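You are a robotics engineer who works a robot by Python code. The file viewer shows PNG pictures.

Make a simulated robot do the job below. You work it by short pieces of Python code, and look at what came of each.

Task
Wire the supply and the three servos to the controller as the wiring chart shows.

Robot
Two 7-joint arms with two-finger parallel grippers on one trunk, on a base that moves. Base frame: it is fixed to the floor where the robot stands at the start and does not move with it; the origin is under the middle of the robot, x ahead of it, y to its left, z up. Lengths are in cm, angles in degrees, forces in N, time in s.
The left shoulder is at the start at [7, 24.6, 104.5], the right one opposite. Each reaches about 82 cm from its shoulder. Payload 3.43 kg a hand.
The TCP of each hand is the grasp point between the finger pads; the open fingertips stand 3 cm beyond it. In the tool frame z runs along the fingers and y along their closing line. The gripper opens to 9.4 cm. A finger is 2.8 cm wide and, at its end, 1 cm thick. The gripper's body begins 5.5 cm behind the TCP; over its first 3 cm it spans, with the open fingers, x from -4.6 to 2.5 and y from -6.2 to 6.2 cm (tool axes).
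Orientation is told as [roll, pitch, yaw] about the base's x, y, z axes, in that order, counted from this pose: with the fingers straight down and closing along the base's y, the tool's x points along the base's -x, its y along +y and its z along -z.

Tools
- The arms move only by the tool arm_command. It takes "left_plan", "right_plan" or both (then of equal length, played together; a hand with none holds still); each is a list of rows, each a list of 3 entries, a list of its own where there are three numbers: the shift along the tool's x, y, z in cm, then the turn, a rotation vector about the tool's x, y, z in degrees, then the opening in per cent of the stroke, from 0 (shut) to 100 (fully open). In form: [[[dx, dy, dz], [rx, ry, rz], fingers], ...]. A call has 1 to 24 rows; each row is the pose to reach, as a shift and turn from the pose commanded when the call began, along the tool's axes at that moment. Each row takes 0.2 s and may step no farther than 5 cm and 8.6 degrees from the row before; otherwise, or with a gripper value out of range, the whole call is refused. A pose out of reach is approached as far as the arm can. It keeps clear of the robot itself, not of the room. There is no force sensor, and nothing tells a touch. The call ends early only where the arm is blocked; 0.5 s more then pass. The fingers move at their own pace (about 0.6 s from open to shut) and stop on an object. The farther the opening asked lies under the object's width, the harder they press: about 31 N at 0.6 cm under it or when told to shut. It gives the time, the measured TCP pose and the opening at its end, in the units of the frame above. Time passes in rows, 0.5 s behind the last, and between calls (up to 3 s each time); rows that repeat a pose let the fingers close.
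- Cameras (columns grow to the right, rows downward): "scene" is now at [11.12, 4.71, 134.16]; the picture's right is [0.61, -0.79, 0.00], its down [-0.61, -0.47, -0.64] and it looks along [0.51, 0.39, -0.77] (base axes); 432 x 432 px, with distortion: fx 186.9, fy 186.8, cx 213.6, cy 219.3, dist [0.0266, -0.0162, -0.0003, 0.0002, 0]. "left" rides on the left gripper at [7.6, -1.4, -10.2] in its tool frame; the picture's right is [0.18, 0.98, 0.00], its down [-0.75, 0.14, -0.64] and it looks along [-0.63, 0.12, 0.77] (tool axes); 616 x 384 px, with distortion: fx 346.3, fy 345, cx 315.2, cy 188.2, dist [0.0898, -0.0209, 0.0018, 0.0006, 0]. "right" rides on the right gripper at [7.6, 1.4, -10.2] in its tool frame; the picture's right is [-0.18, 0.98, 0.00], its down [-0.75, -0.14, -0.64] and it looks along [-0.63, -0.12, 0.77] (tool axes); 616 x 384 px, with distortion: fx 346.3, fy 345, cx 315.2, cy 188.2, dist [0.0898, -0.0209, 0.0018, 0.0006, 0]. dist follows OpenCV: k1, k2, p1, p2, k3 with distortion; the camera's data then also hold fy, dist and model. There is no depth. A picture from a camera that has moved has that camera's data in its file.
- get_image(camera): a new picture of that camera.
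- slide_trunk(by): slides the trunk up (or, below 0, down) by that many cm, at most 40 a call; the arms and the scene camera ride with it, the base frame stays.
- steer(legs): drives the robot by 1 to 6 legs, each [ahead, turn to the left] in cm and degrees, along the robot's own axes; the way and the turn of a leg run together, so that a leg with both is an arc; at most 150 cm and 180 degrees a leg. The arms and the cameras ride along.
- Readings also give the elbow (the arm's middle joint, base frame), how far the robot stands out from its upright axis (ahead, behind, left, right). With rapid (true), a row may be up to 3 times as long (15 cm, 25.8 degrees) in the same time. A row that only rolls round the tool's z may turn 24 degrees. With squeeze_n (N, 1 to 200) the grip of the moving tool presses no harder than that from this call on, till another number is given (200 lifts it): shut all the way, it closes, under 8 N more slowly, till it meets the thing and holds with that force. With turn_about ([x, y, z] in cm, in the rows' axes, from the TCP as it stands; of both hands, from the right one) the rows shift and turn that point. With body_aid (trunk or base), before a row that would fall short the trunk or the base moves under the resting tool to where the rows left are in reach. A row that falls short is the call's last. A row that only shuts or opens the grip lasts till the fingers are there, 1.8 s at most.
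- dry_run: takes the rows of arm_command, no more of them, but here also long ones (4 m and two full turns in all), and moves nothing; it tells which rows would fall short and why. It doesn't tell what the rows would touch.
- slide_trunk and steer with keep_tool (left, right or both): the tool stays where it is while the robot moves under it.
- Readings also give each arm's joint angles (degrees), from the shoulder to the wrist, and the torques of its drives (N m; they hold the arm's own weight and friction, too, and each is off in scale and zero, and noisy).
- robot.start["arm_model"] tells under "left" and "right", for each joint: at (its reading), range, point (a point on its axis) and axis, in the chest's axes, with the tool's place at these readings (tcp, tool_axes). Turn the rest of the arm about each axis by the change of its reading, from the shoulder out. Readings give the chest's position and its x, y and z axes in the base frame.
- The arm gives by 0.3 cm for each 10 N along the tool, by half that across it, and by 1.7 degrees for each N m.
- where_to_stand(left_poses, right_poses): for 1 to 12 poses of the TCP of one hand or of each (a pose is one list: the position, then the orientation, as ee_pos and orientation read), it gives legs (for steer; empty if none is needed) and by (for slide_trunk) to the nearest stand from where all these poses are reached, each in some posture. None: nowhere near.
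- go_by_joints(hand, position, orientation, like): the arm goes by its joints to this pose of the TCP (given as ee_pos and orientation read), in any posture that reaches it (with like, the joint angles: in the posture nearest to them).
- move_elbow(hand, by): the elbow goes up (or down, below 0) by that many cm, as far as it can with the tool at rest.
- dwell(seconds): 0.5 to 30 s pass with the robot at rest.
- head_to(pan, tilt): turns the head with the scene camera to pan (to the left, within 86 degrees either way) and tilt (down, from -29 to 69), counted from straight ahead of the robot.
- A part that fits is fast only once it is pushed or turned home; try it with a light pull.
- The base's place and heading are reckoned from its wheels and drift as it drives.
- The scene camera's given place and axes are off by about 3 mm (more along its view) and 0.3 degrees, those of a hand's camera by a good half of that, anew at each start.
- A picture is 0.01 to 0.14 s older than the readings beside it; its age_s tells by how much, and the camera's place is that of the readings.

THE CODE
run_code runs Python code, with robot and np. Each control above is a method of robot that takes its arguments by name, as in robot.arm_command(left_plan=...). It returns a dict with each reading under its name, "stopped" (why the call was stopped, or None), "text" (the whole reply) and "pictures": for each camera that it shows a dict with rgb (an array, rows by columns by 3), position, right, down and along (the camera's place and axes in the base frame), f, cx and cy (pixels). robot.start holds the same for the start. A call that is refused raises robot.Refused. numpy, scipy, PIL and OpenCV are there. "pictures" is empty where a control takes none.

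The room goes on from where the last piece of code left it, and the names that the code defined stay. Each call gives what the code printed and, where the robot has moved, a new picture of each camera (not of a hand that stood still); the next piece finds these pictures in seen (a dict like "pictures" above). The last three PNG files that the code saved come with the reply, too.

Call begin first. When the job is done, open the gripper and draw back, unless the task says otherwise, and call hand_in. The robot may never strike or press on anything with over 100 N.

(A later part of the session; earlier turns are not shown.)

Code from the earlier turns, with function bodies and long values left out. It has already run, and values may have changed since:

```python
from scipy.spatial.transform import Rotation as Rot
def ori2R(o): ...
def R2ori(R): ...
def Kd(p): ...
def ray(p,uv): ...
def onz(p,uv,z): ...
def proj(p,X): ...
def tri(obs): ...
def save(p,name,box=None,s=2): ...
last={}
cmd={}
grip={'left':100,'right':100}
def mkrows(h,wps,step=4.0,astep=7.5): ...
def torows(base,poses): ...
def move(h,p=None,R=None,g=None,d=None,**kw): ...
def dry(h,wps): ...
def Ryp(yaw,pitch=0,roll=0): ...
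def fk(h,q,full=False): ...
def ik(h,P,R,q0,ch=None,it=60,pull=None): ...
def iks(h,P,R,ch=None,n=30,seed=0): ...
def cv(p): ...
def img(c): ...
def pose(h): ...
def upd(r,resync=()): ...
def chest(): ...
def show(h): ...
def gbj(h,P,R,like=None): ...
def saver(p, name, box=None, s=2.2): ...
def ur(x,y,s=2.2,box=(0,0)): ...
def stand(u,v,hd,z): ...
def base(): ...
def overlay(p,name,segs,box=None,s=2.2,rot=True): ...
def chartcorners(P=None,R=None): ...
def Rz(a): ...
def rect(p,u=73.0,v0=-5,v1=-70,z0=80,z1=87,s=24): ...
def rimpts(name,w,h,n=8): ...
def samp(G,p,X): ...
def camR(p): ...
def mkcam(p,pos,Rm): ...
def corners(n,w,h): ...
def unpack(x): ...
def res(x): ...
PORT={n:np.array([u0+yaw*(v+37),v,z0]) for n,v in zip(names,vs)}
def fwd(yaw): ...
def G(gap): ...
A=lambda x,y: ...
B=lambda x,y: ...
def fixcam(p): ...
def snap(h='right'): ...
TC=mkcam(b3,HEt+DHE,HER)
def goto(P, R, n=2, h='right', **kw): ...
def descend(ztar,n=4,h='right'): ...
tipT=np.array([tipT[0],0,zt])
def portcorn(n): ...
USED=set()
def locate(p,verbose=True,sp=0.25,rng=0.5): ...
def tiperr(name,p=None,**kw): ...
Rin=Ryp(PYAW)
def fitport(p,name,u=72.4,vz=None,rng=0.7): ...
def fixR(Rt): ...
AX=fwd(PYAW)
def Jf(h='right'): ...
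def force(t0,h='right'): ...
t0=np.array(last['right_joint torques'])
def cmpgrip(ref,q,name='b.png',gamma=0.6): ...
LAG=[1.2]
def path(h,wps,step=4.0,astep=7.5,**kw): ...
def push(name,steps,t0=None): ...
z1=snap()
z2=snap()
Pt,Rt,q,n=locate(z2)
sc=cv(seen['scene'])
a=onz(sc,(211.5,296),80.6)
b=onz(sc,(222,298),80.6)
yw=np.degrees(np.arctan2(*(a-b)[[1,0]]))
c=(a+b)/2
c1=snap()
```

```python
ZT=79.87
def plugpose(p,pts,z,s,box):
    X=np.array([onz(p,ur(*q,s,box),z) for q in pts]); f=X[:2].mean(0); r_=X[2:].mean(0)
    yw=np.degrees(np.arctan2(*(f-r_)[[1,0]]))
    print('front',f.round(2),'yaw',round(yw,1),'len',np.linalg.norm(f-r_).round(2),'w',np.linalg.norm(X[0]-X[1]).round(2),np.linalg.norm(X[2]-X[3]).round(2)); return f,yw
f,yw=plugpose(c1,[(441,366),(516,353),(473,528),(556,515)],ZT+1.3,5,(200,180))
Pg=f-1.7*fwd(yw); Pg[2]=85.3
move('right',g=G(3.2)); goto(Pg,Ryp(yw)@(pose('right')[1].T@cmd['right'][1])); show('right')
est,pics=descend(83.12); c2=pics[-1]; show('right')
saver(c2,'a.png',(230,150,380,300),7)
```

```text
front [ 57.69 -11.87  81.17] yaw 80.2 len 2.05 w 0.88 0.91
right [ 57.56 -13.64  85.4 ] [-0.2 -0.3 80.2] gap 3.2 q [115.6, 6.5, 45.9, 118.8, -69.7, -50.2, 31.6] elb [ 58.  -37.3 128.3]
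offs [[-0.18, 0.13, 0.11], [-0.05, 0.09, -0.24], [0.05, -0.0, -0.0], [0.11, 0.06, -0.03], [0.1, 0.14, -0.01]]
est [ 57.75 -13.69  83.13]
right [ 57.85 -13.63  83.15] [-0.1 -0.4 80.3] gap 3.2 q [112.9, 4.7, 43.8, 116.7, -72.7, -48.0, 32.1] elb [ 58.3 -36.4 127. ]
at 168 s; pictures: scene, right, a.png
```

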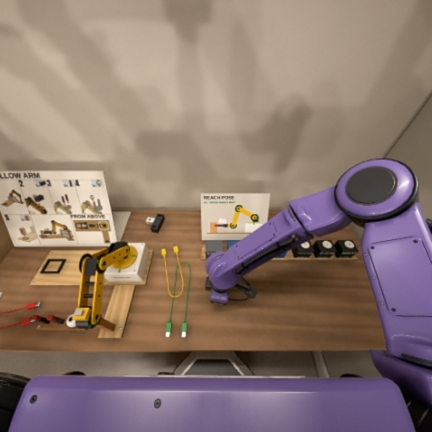

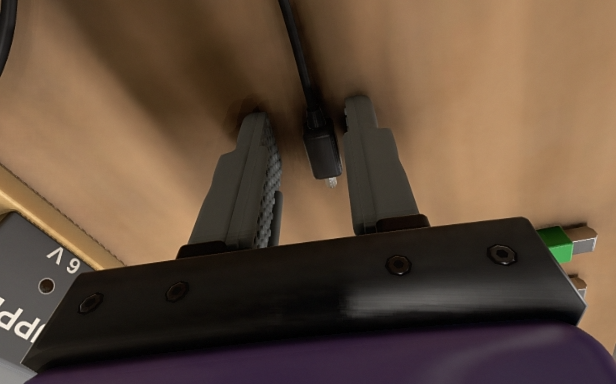

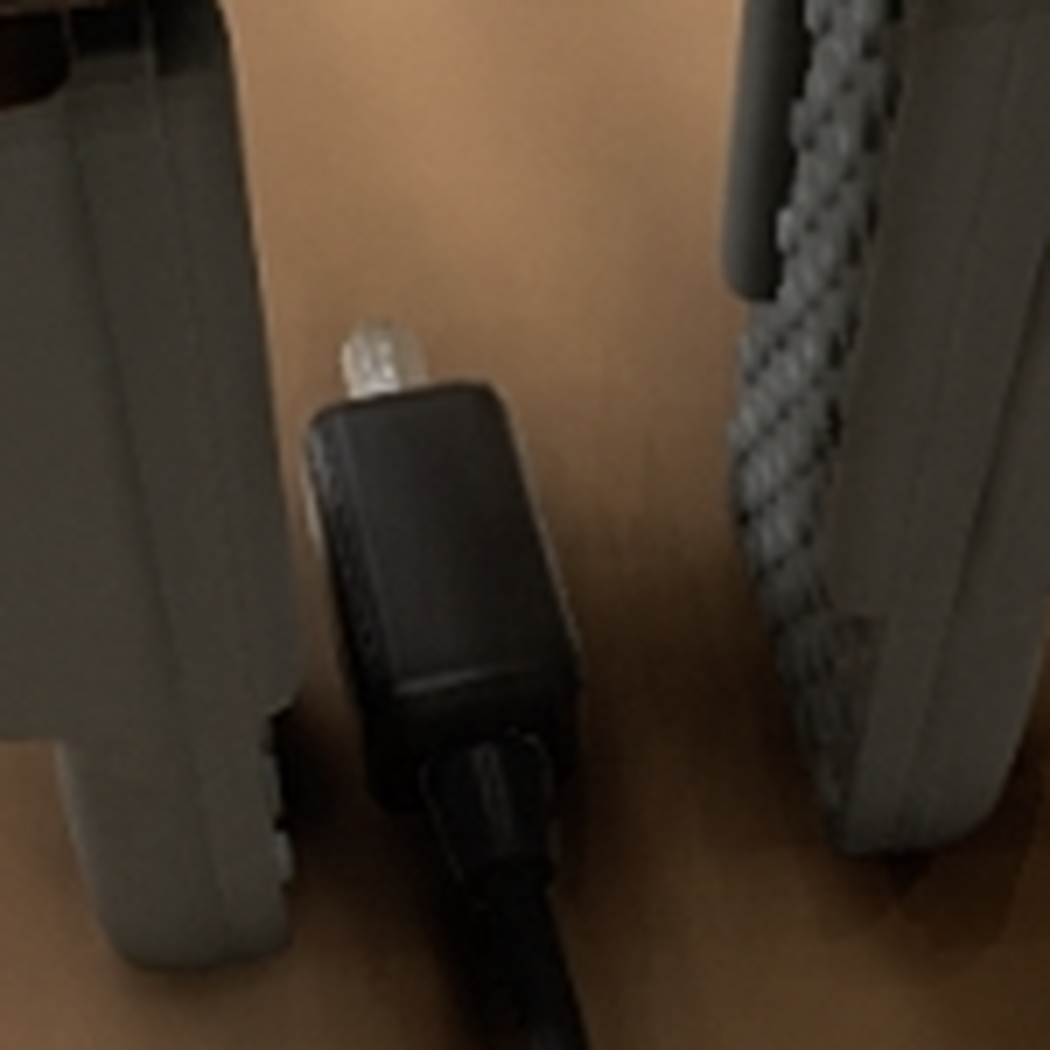

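```python
zt=83.13-(ZT+0.65)
f,yw=plugpose(TC,[(340,410),(475,390),(395,690),(540,667)],zt-0.65,7,(230,150))
Rc_=cmd['right'][1]
move('right',d=Rc_@[0,f[1],0]); c3=snap(); show('right')
move('right',g=0); c4=snap(); show('right')
cmpgrip(c3,c4)
```

```text
front [-1.73  0.45  1.96] yaw 179.8 len 2.1 w 0.87 0.86
right [ 57.39 -13.73  83.26] [-0.2 -0.5 80.4] gap 3.2 q [113.1, 4.3, 43.8, 117.1, -73.2, -47.7, 33.0] elb [ 58.3 -36.3 127. ]
right [ 57.4  -13.63  83.12] [-0.2 -0.3 80.3] gap 1.29 q [113.2, 4.3, 43.7, 117.3, -73.4, -47.6, 33.2] elb [ 58.3 -36.3 127.2]
at 169 s; pictures: scene, right, b.png
```

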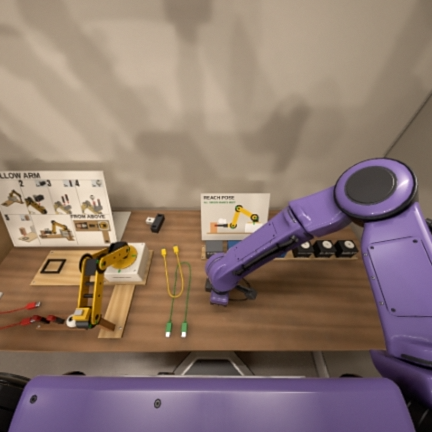

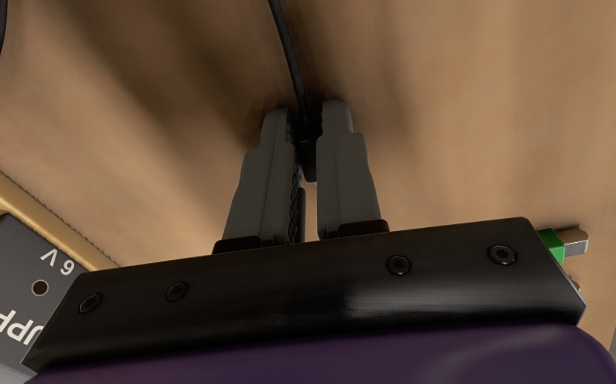

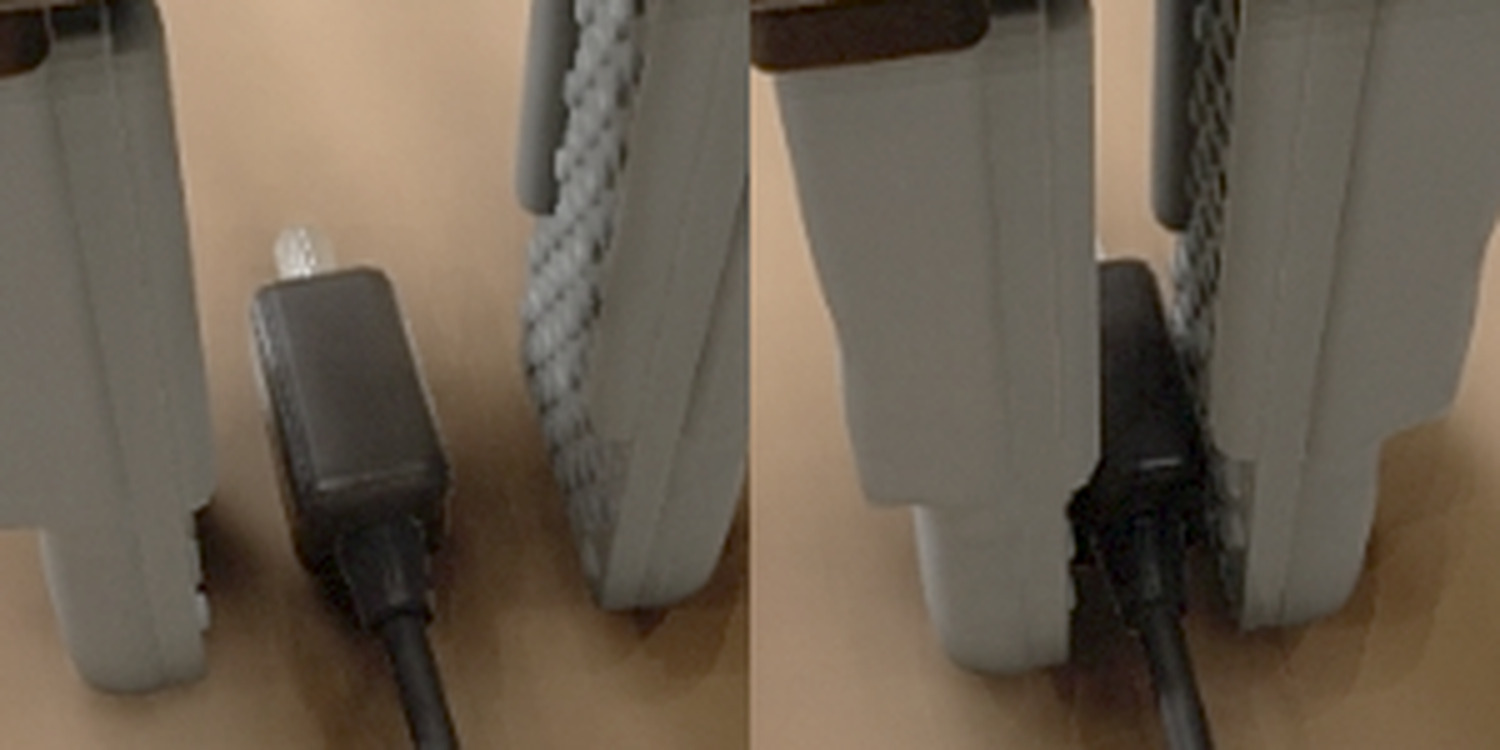

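```python
zt=2.64
fx=onz(TC,ur(372,264,5,(230,150)),zt-0.65); fx0=onz(TC,ur(372,277,5,(230,150)),2.78-0.65); print(fx,fx0)
tipT=np.array([fx[0]+(-2.88-fx0[0]),0,zt]); print(tipT); hold_ref=c4
def approach(name,gap=0.5,final=True):
    e,Rt,q=tiperr(name)
    move('right',d=np.array([-1.4,0,0])-e,R=fixR(Rt),step=1)
    e,Rt,q=tiperr(name)
    move('right',d=np.array([-gap-0.2,0,0])-e,step=0.5)
    e,Rt,q=tiperr(name)
    move('right',d=np.array([0.2,-e[1],-e[2]]),step=0.5)
    e,Rt,q=tiperr(name)
    return e,q
move('right',d=[0,0,2.7],step=1)
path('right',[([62,-12.5,85.85],Ryp(35),0),([66,PORT['sup'][1],85.85],Rin,0)],step=1.5,astep=6); show('right')
e,q=approach('sup'); cmpgrip(hold_ref,q)
```

```text
[-1.8624897  -0.31256033  1.99      ] [-1.82319871 -0.30628309  2.13      ]
[-2.919291  0.        2.64    ]
right [ 65.98 -11.67  85.91] [-0.2  0.1  0.5] gap 1.29 q [119.4, -3.5, 39.1, 100.8, -44.2, -45.7, 84.6] elb [ 57.1 -32.3 129.6]
ports ['1', '2', '3'] corr [ 0.04  0.05 -0.12 -0.01 -0.   -0.03] rms 0.83
tip-port [-3.06  0.05 -0.01] by reading [-3.18  0.11  0.06] ori [-0.05  0.17  0.47]
ports ['1', '2'] corr [-0.05 -0.07  0.05  0.01  0.   -0.  ] rms 0.58
tip-port [-1.44  0.    0.1 ] by reading [-1.55  0.12  0.18] ori [ 0.44 -0.51  0.46]
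ports ['1', '2'] corr [ 0.09 -0.06  0.01  0.01 -0.01 -0.05] rms 0.64
tip-port [-0.7  -0.1  -0.14] by reading [-0.75  0.01 -0.09] ori [ 0.39 -0.39  0.5 ]
ports ['1', '2'] corr [ 0.1   0.04 -0.05  0.04  0.    0.02] rms 0.66
tip-port [-0.5   0.09  0.18] by reading [-0.47  0.06  0.27] ori [ 0.48 -0.52  0.48]
at 176 s; pictures: scene, right, b.png
```

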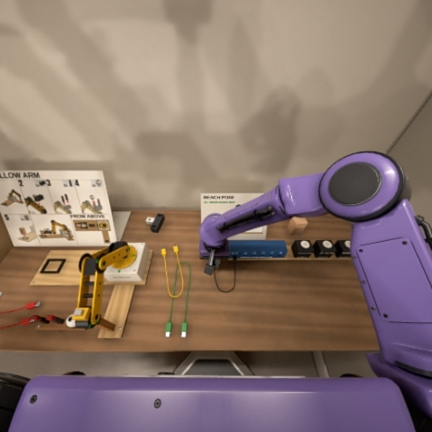

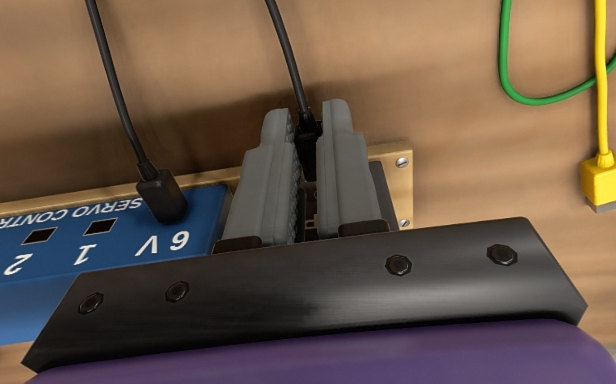

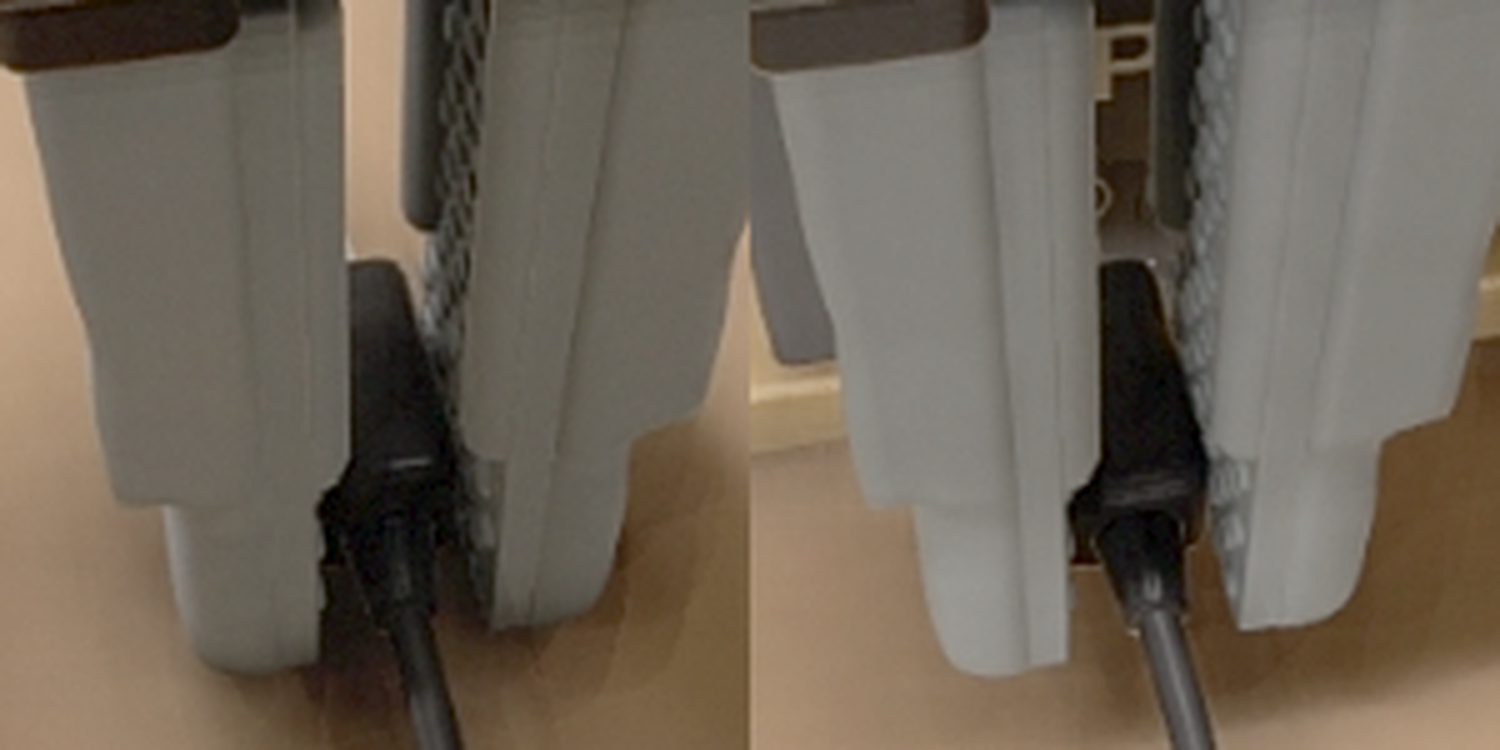

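```python
def trim(name,gap=0.35,tol=0.05,n=5,k=0.55):
    for i in range(n):
        e,Rt,q=tiperr(name,verbose=False)
        if max(abs(e[1]),abs(e[2]))<tol and abs(e[0]+gap)<0.2: break
        move('right',d=k*(np.array([-gap,0,0])-e))
    else: e,Rt,q=tiperr(name,verbose=False)
    return e,q
e,q=trim('sup'); t0=np.array(last['right_joint torques'])
e,q=push('sup',[0.25,0.25,0.3],t0)
```

```text
tip-port [-0.5   0.09  0.18] by reading [-0.47  0.06  0.27] ori [ 0.48 -0.52  0.48]
tip-port [-0.38  0.03  0.05] by reading [-0.48  0.08  0.09] ori [ 0.45 -0.53  0.54]
tip-port [-0.37  0.02  0.05] by reading [-0.48  0.08  0.09] ori [ 0.46 -0.55  0.52]
tip-port [-0.35  0.07  0.03] by reading [-0.45  0.12  0.07] ori [ 0.45 -0.53  0.52]
tip-port [-0.33  0.   -0.1 ] by reading [-0.22  0.12  0.01] ori [ 0.41 -0.49  0.5 ]
tip-port [-0.32 -0.01 -0.11] by reading [-0.21  0.12 -0.01] ori [ 0.42 -0.5   0.49]
tip [-0.11 -0.07 -0.04] n 2 ori [ 0.5 -0.4  0.4] cmd [ 68.94 -11.83  85.79] F [ 0.9  0.3 -0.4]
tip [ 0.01 -0.07 -0.03] n 2 ori [ 0.3 -0.4  0.4] cmd [ 69.19 -11.83  85.79] F [ 1.9  2.1 -1.1]
tip [ 0.22 -0.07 -0.03] n 2 ori [ 0.2 -0.   0.4] cmd [ 69.49 -11.83  85.79] F [5.2 2.3 0.5]
at 179 s; pictures: scene, right
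```

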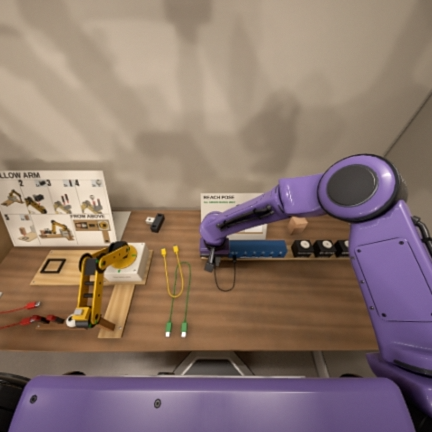

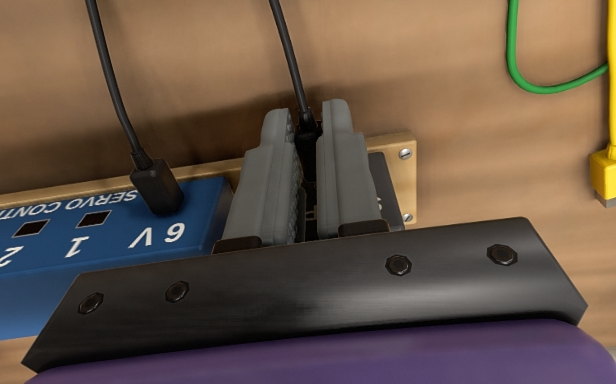

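```python
e,q=push('sup',[0.3,0.3,0.3,0.3,0.3,0.25],t0); cmpgrip(hold_ref,q)
```

```text
tip [ 0.34 -0.06 -0.01] n 2 ori [0.2 0.1 0.5] cmd [ 69.79 -11.83  85.79] F [ 7.6  2.1 -1.5]
tip [ 0.47 -0.07  0.01] n 2 ori [0.3 0.2 0.5] cmd [ 70.09 -11.82  85.79] F [11.1  0.9 -0. ]
tip [ 0.88 -0.06 -0.01] n 2 ori [0.3 0.1 0.6] cmd [ 70.39 -11.82  85.79] F [ 7.8 -1.   1.9]
tip [ 0.88 -0.06 -0.01] n 2 ori [0.3 0.2 0.5] cmd [ 70.69 -11.82  85.79] F [14.6  1.2 -3.1]
tip [ 0.89 -0.06 -0.02] n 2 ori [0.2 0.5 0.4] cmd [ 70.99 -11.82  85.79] F [19.6  3.6 -3. ]
tip [ 0.89 -0.05 -0.02] n 2 ori [0.1 0.8 0.5] cmd [ 71.24 -11.82  85.79] F [26.2  5.2 -5.6]
at 183 s; pictures: scene, right, left, b.png
```

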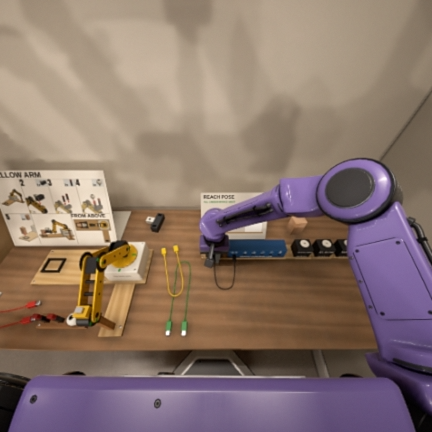

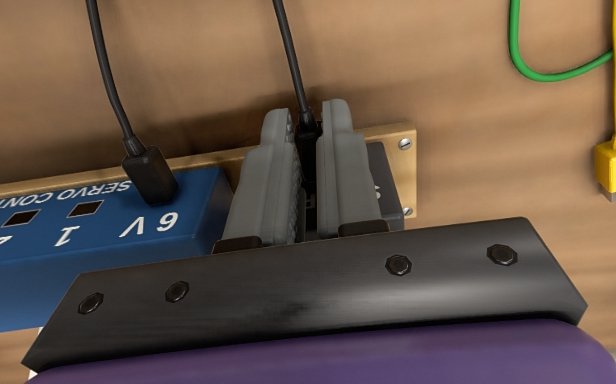

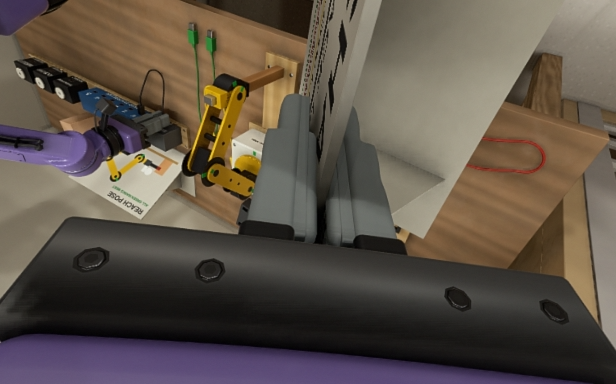

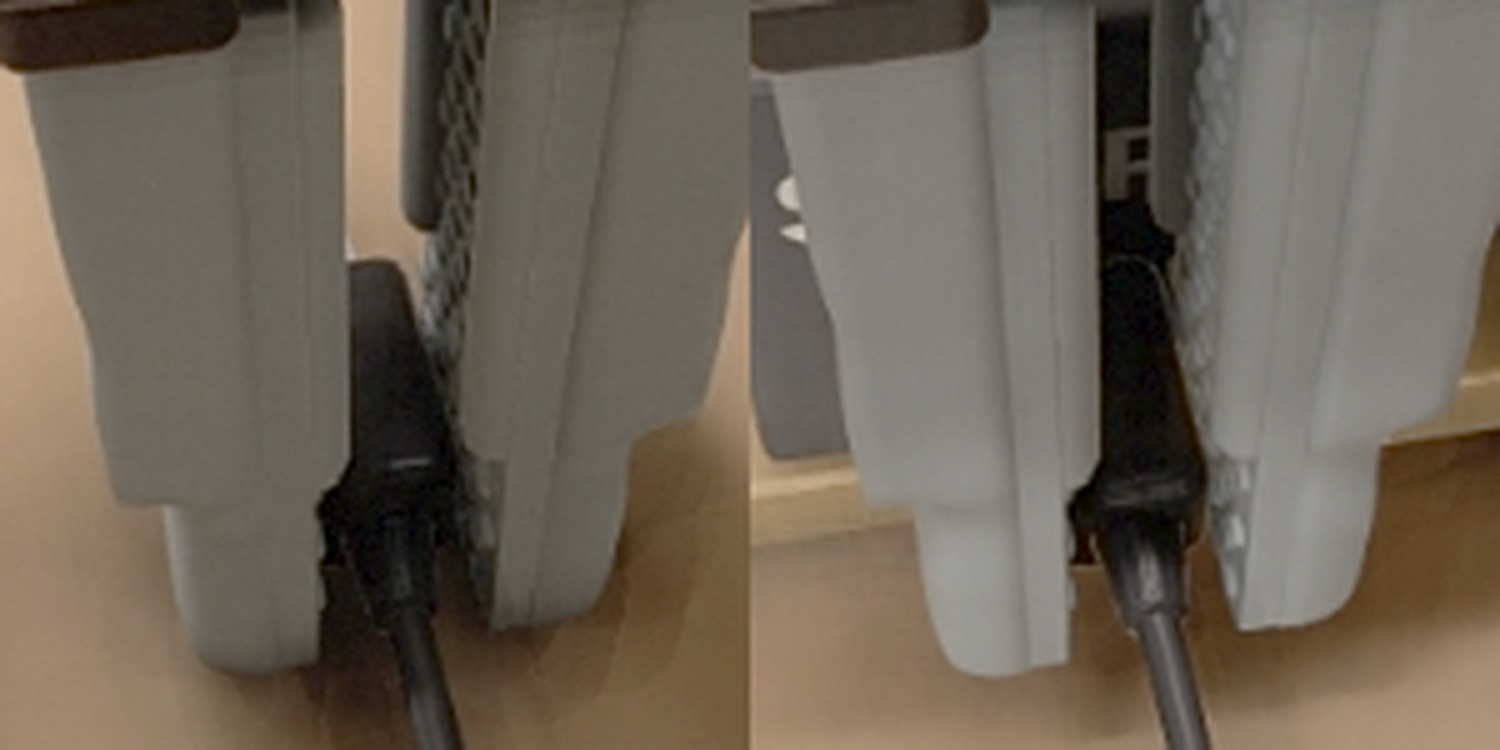

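```python
e,q=push('sup',[-0.7,-0.6,-0.3,0.35],t0)
if e[0]>0.8:
    move('right',g=G(2.8)); USED.add('sup')
    move('right',d=[0,0,5],step=1.5)
    move('right',[73,-13,92],Ryp(0,0),g=G(6)); z2=snap(); saver(z2,'b.png',(150,200,500,384),4)
    wp=[([71,0,92],Ryp(17),G(3.4)),([73.5,3,88.5],Ryp(17),G(3.4)),([75,3.4,83.1],Ryp(17),G(3.4))]
    t=dry('right',wp); print(t)
    if 'every row' in t:
        path('right',wp[:1]); y0=snap(); show('right'); saver(y0,'a.png')
```

```text
tip [ 0.9  -0.05 -0.02] n 2 ori [0.2 0.4 0.5] cmd [ 70.54 -11.82  85.79] F [13.5  2.6 -2.8]
tip [ 0.89 -0.06 -0.02] n 2 ori [ 0.2 -0.1  0.3] cmd [ 69.94 -11.83  85.79] F [0.7 1.7 2.4]
tip [ 0.9  -0.06 -0.02] n 2 ori [ 0.2 -0.6  0.3] cmd [ 69.64 -11.83  85.79] F [-4.4  1.1  2.3]
tip [ 0.89 -0.05 -0.02] n 2 ori [ 0.1 -0.5  0.3] cmd [ 69.99 -11.82  85.79] F [ 1.2  2.6 -0.4]
every row is in reach
right [7.090e+01 8.000e-02 9.226e+01] [-0.1  0.1 16.9] gap 3.39 q [112.7, -14.8, 51.1, 71.6, -30.1, -70.2, 69.2] elb [ 57.1 -26.5 126.5]
at 189 s; pictures: scene, right, left, b.png, a.png
```

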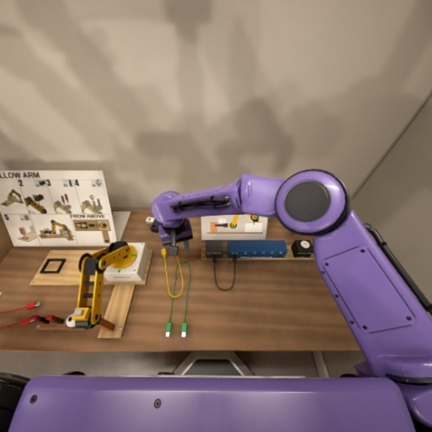

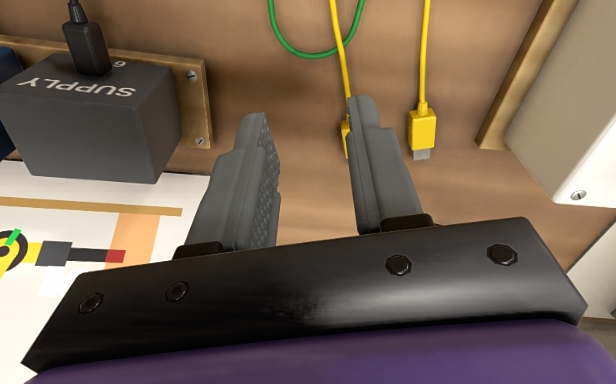

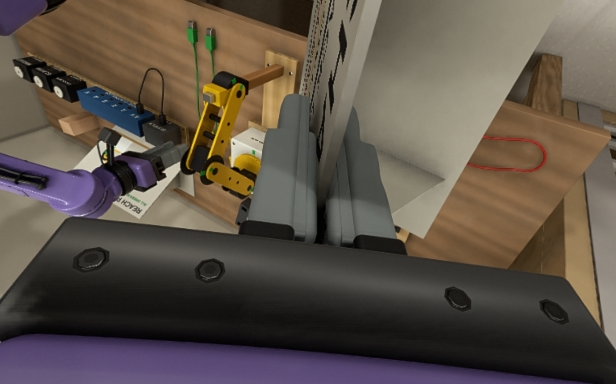

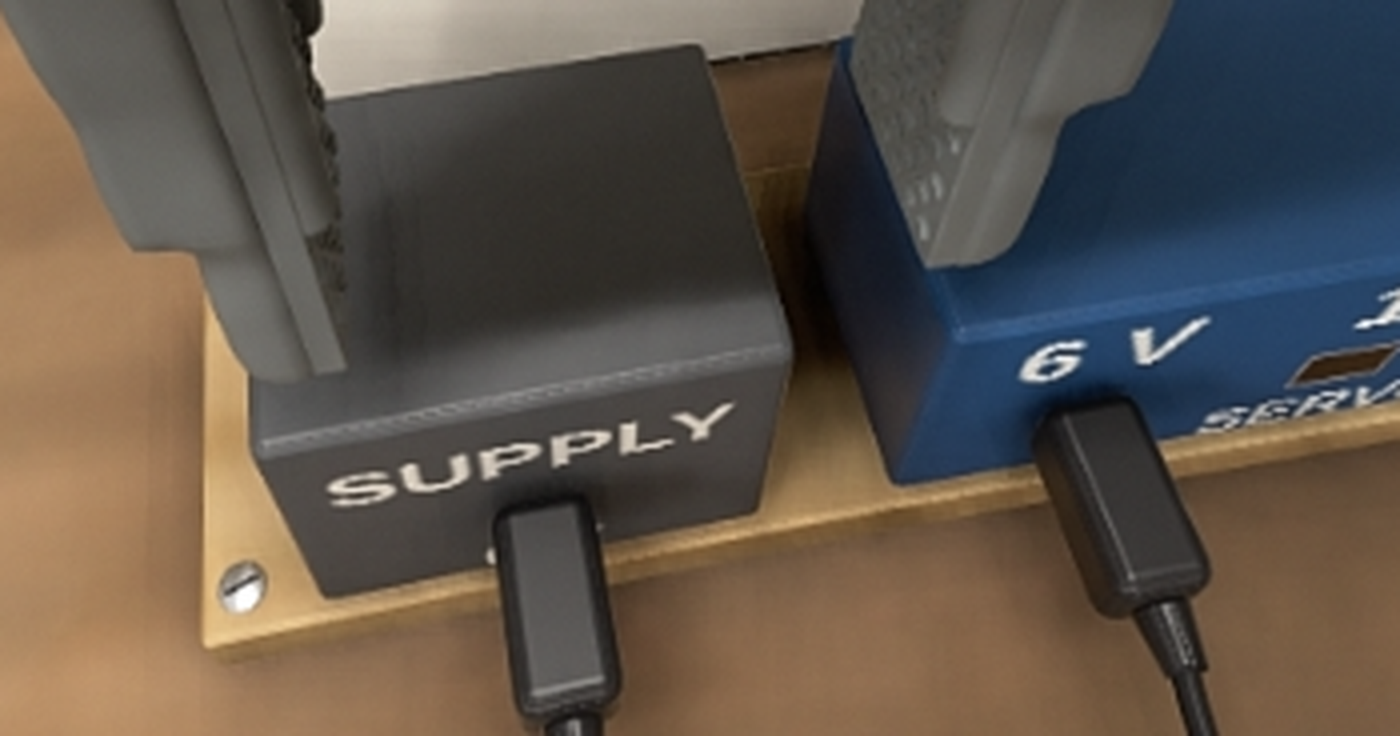

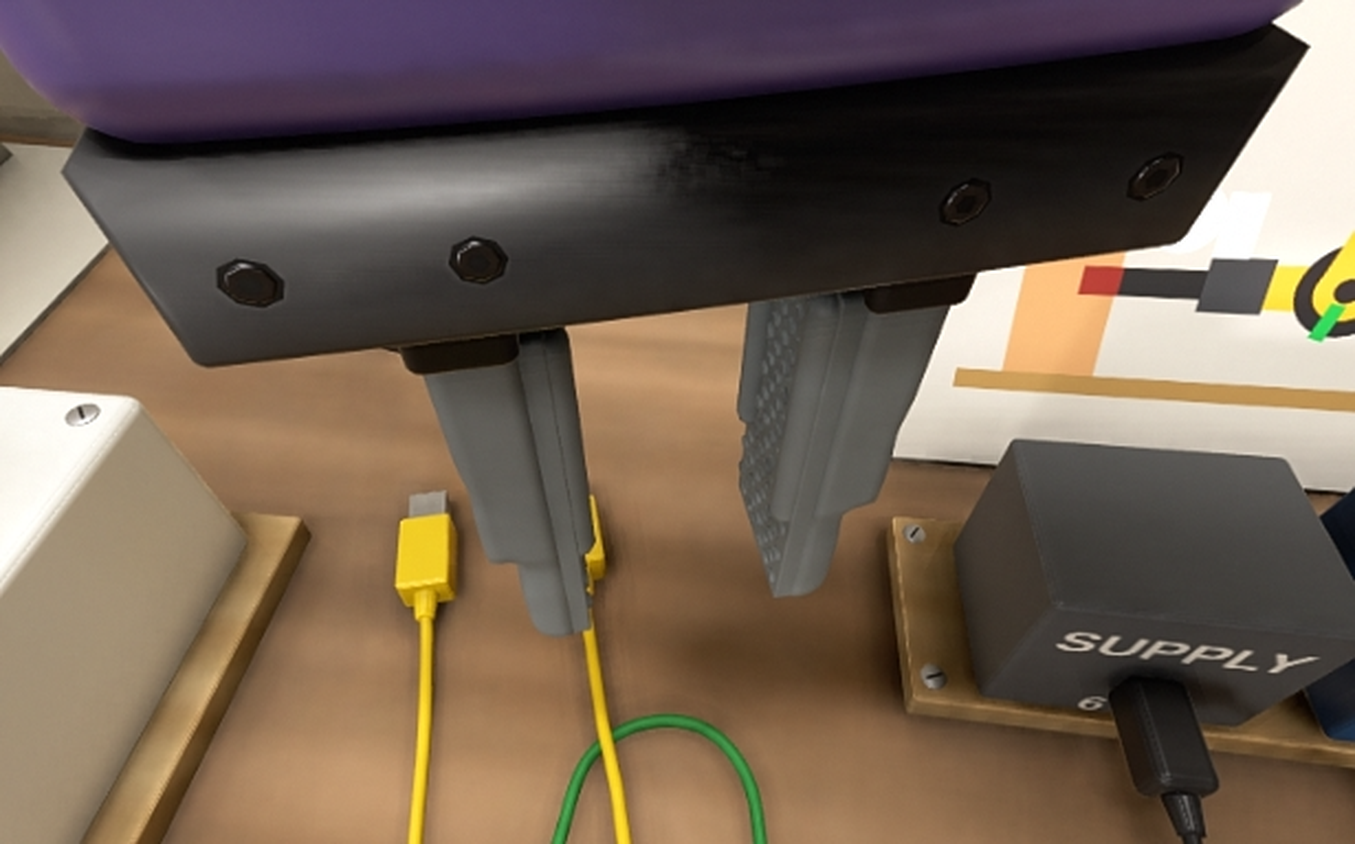

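```python
move('right',[75.5,3.5,86.5],Ryp(17),step=2); show('right'); y1=snap(); saver(y1,'a.png',(180,170,380,330),6)
```

```text
right [75.45  3.49 86.39] [ 0.2 -0.2 16.9] gap 3.39 q [90.4, -23.6, 56.0, 40.6, -39.3, -81.2, 64.8] elb [ 56.6 -22.2 116.2]
at 191 s; pictures: scene, right, a.png
```

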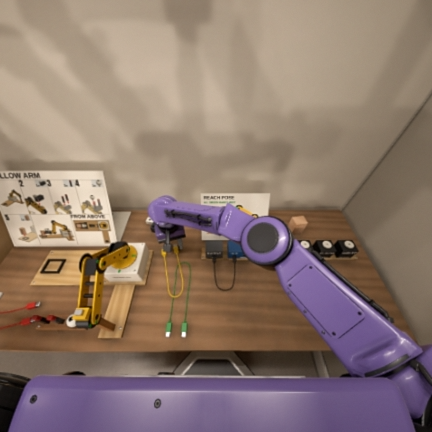

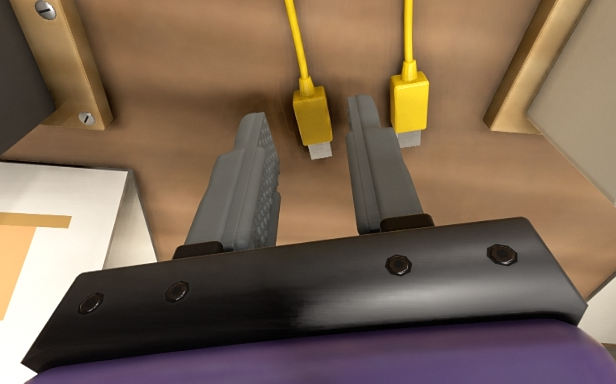

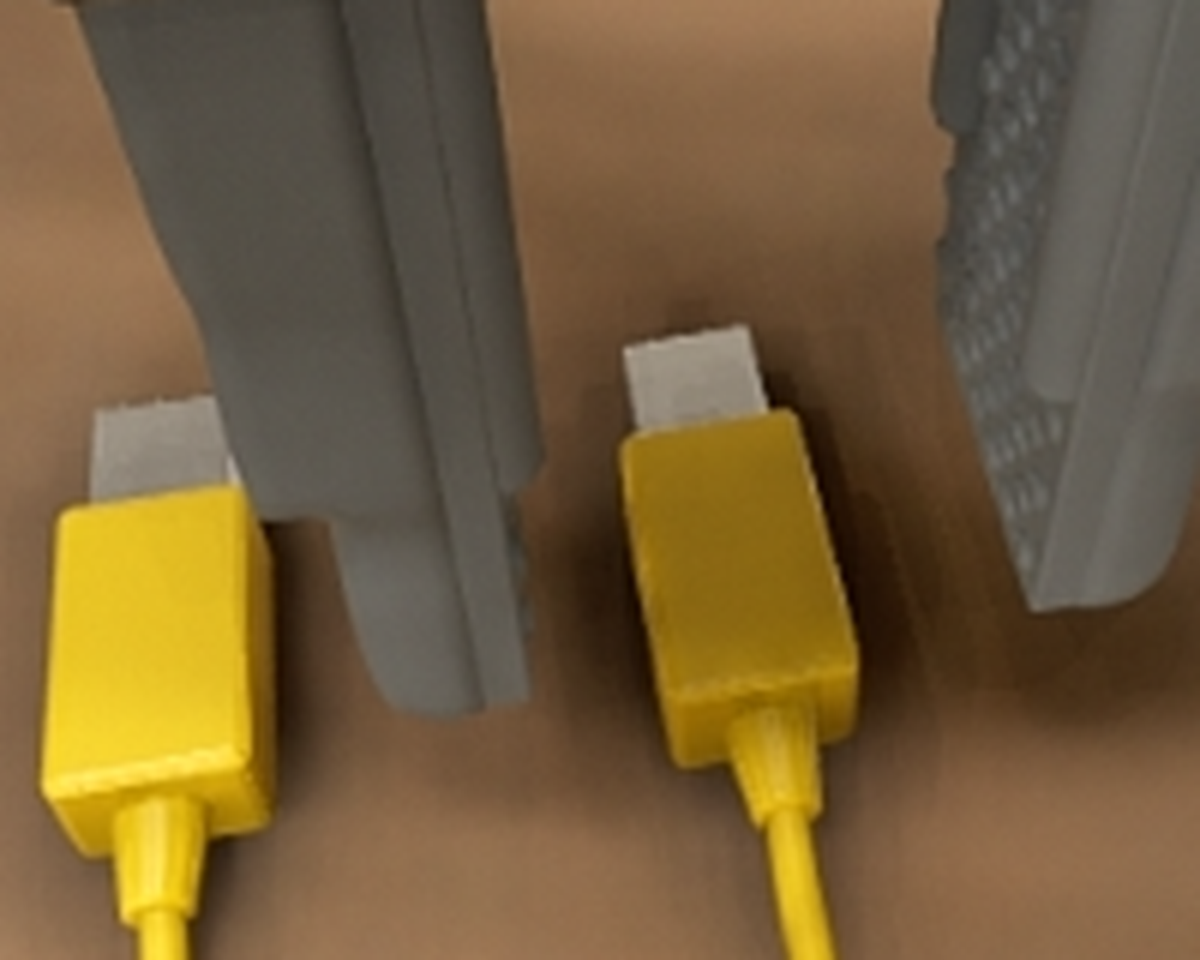

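```python
f,yw=plugpose(y1,[(619,438),(794,406),(664,697),(857,662)],ZT+1.4,6,(180,170))
print(onz(y1,ur(623,348,6,(180,170)),ZT+1.1),onz(y1,ur(747,323,6,(180,170)),ZT+1.1))
Rc_=cmd['right'][1]
upd(robot.slide_trunk(by=-7,keep_tool='right'),['left','right']); show('right'); print(base())
Pg=f-1.9*fwd(yw); Pg[2]=85.0
goto(Pg,Ryp(yw)); show('right')
est,pics=descend(83.12); y2=pics[-1]; show('right')
saver(y2,'a.png',(230,150,380,300),7)
```

```text
front [77.33  3.98 81.27] yaw 16.6 len 2.44 w 1.55 1.56
[78.22625598  4.8568638  80.97      ] [78.62497902  3.76215762 80.97      ]
right [75.52  3.58 86.52] [ 0.2 -0.2 16.8] gap 3.39 q [99.3, -20.3, 61.2, 47.1, -35.3, -87.2, 69.1] elb [ 57.1 -23.6 113.3]
(array([ 24.1, -11.2, 110.7]), np.float64(-0.3))
right [75.51  3.44 85.03] [-0.4  0.  16.7] gap 3.39 q [97.5, -21.3, 59.8, 45.4, -35.8, -86.6, 68.4] elb [ 57.  -23.3 112.5]
offs [[0.0, 0.0, 0.03], [-0.04, 0.02, 0.16], [-0.08, 0.02, 0.08], [-0.11, -0.19, 0.03], [-0.11, -0.12, 0.06]]
est [75.44  3.39 83.12]
right [75.4   3.32 83.11] [-0.3  0.  16.7] gap 3.39 q [95.5, -21.9, 58.2, 44.6, -36.9, -84.4, 67.4] elb [ 57.  -23.1 111.7]
at 195 s; pictures: scene, right, left, a.png
```

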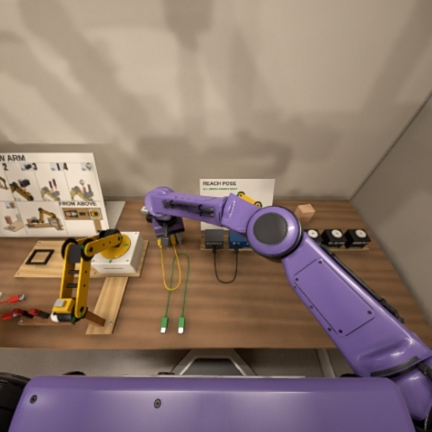

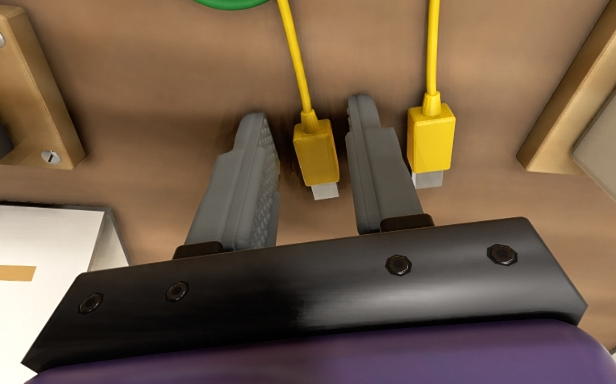

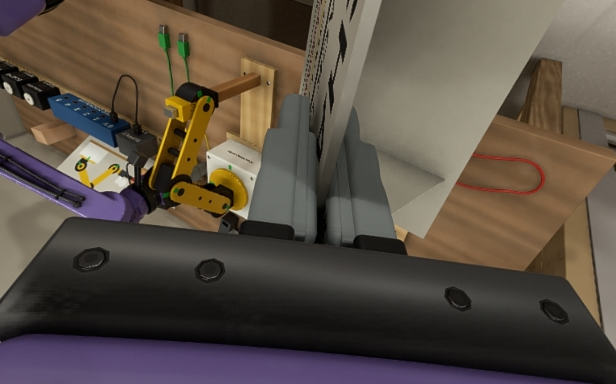

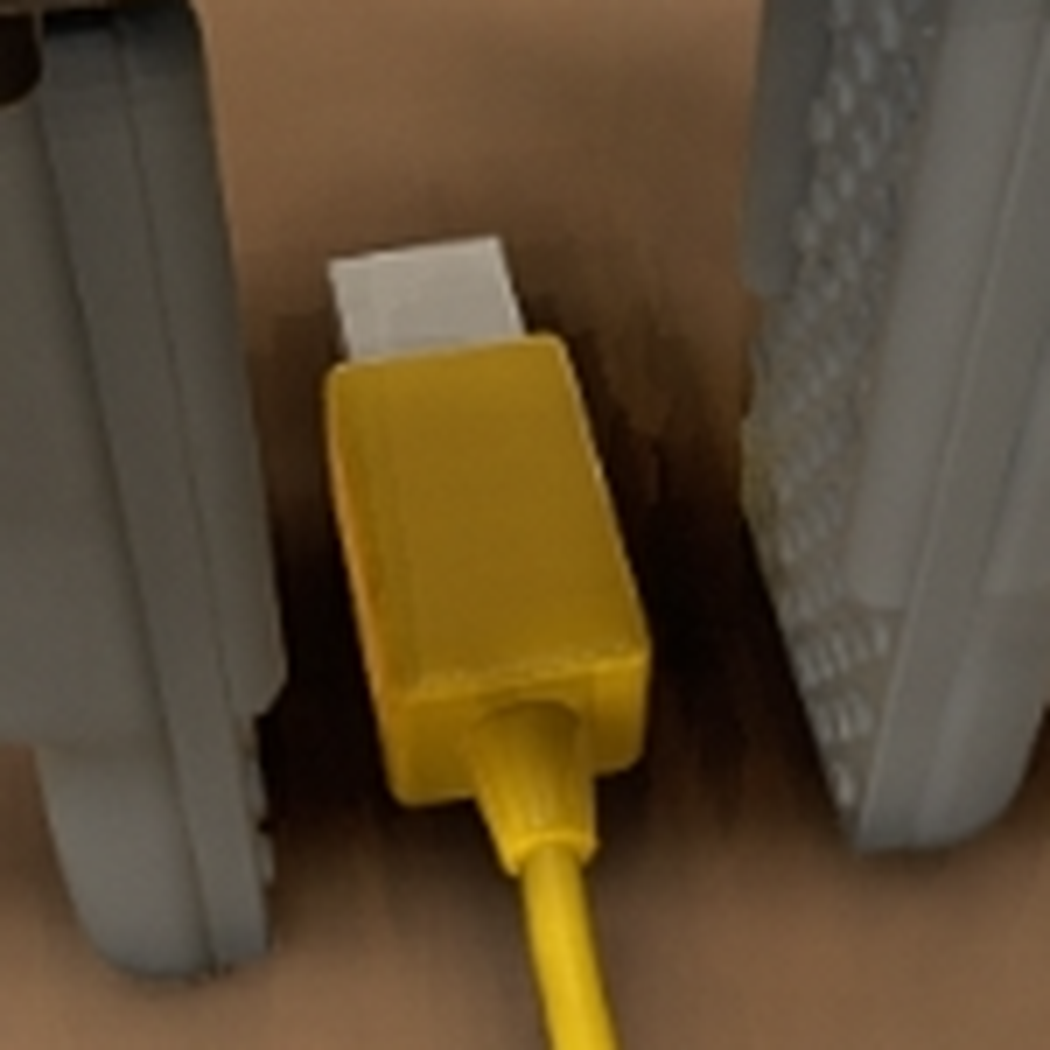

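```python
zt=83.12-(ZT+0.7)
f,yw=plugpose(TC,[(324,368),(561,332),(392,697),(652,648)],zt-0.7,7,(230,150))
a=onz(TC,ur(330,262,7,(230,150)),zt-0.37); b=onz(TC,ur(498,236,7,(230,150)),zt-0.37); print(a,b)
tipT=np.array([(a[0]+b[0])/2-0.15,0,zt]); print(tipT)
move('right',g=0); show('right'); hold_ref=snap(); cmpgrip(y2,hold_ref,gamma=1)
path('right',[([73,2.5,89],Ryp(17),0),([68,1.5,97],Ryp(17),0)],step=2)
upd(robot.slide_trunk(by=12),['left','right'])
wp=[([66,1,118],Ryp(10),0),([66,0,127],Ryp(0),0)]
t=dry('right',wp); print(t)
if 'every row' in t:
    path('right',wp,step=2); show('right'); robot.dwell(seconds=1)
    sc=img('scene'); lf=img('left'); save(sc,'a.png',(100,100,300,370),3.5)
```

```text
front [-2.01  0.17  1.85] yaw 179.1 len 2.46 w 1.55 1.54
[-3.17579609  0.75127609  2.18      ] [-3.199422   -0.41617471  2.18      ]
[-3.33760904  0.          2.55      ]
right [75.41  3.37 83.09] [-0.4  0.1 16.9] gap 1.49 q [95.3, -22.1, 58.2, 44.1, -36.8, -84.6, 67.3] elb [ 57.1 -22.8 111.7]
every row is in reach
right [ 6.6070e+01 -3.0000e-02  1.2722e+02] [ 0.  -0.1 -0.2] gap 1.49 q [138.3, -6.8, 71.5, 66.9, -1.1, -110.9, 101.7] elb [ 50.8 -29.9 143.4]
at 205 s; pictures: scene, right, left, b.png, a.png
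```

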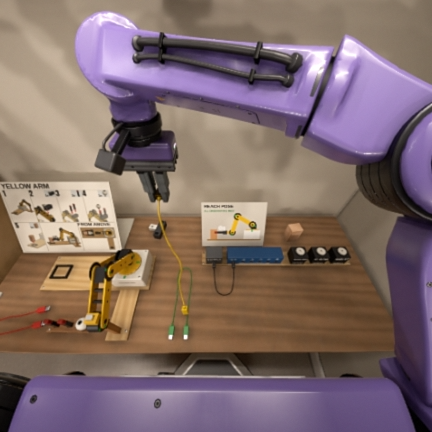

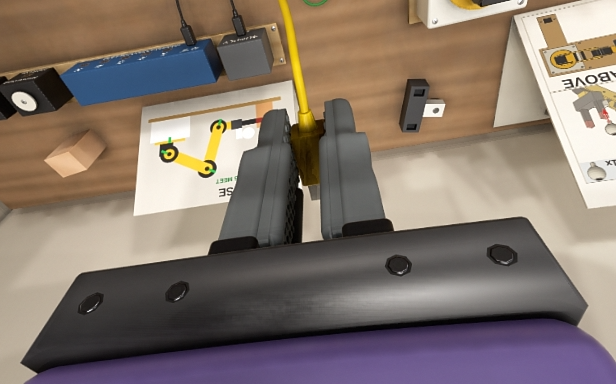

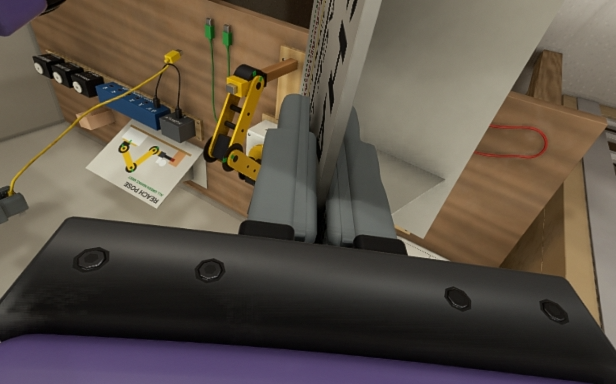

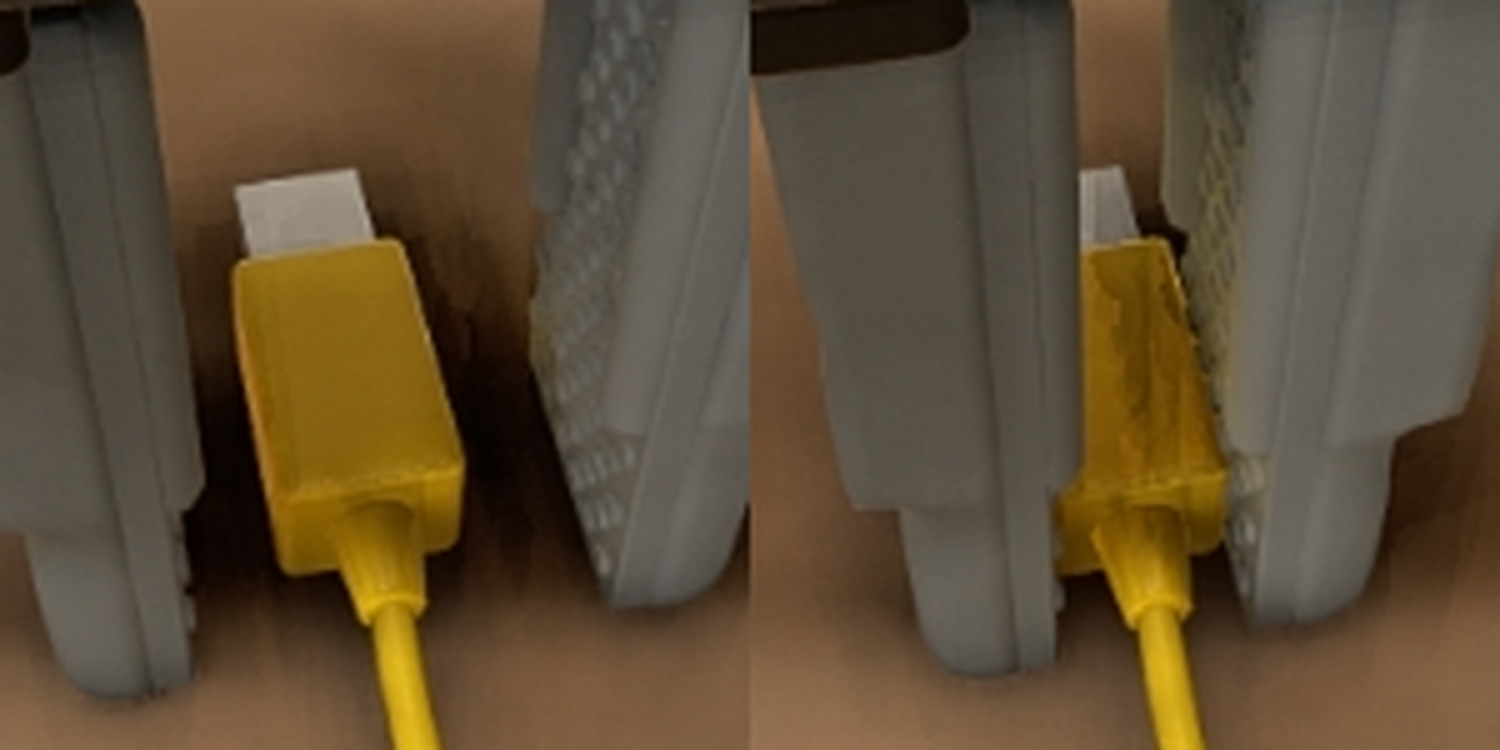

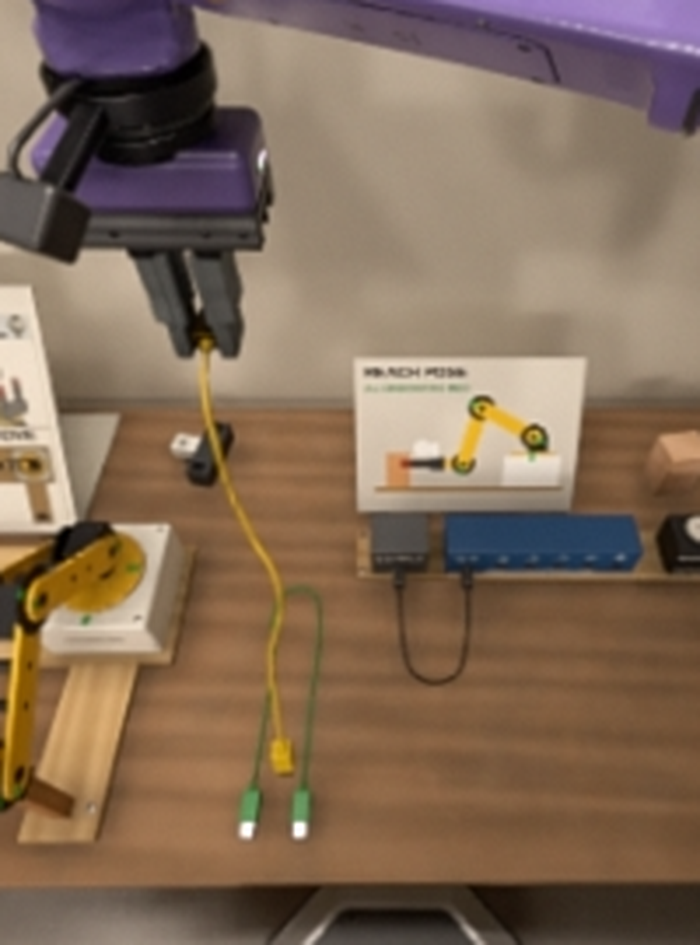

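```python
print(tri([(sc,(100+283/3.5,100+772/3.5)),(lf,(183,51))]))
wp=[([63,-18,127],Ryp(-30),0),([58,-33,126],Ryp(-75),0)]
t=dry('right',wp+[([59,-45,112],Ryp(-75),0),([60,-54,97],Ryp(-60),0),([65,-49,87],Ryp(0),0)]); print(t)
path('right',wp[:1],step=2,astep=5); show('right')
```

```text
(array([50.12283259, -1.43763034, 89.69379766]), [array([-0.2, -1.6]), array([-0.2, -2.4])])
every row is in reach
right [ 63.   -18.16 127.02] [  0.1   0.  -30.1] gap 1.49 q [153.3, 25.9, 60.2, 103.7, -3.7, -102.9, 121.8] elb [ 44.6 -46.5 146. ]
at 211 s; pictures: scene, right
```

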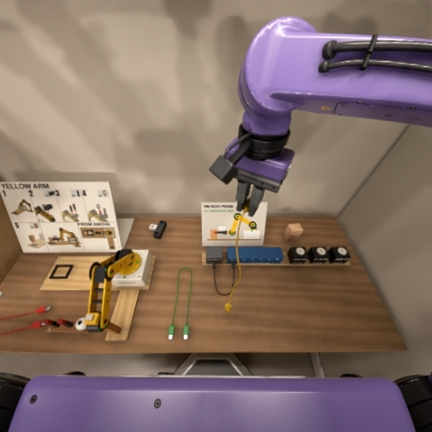

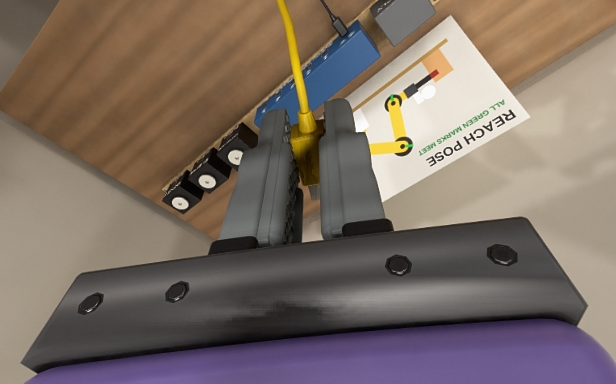

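```python
path('right',[([60,-42,121],Ryp(-75),0)],step=1.5,astep=4); show('right'); robot.dwell(seconds=1.5)
sc=img('scene'); lf=img('left'); save(sc,'a.png',(180,200,380,370),5); save(lf,'b.png',(0,0,260,160),5)
```

```text
right [ 60.03 -42.1  120.97] [  0.2  -0.1 -74.9] gap 1.49 q [162.2, 75.4, 46.3, 124.8, -15.0, -130.4, 168.0] elb [ 35.6 -63.5 130.9]
at 220 s; pictures: scene, right, a.png, b.png
```

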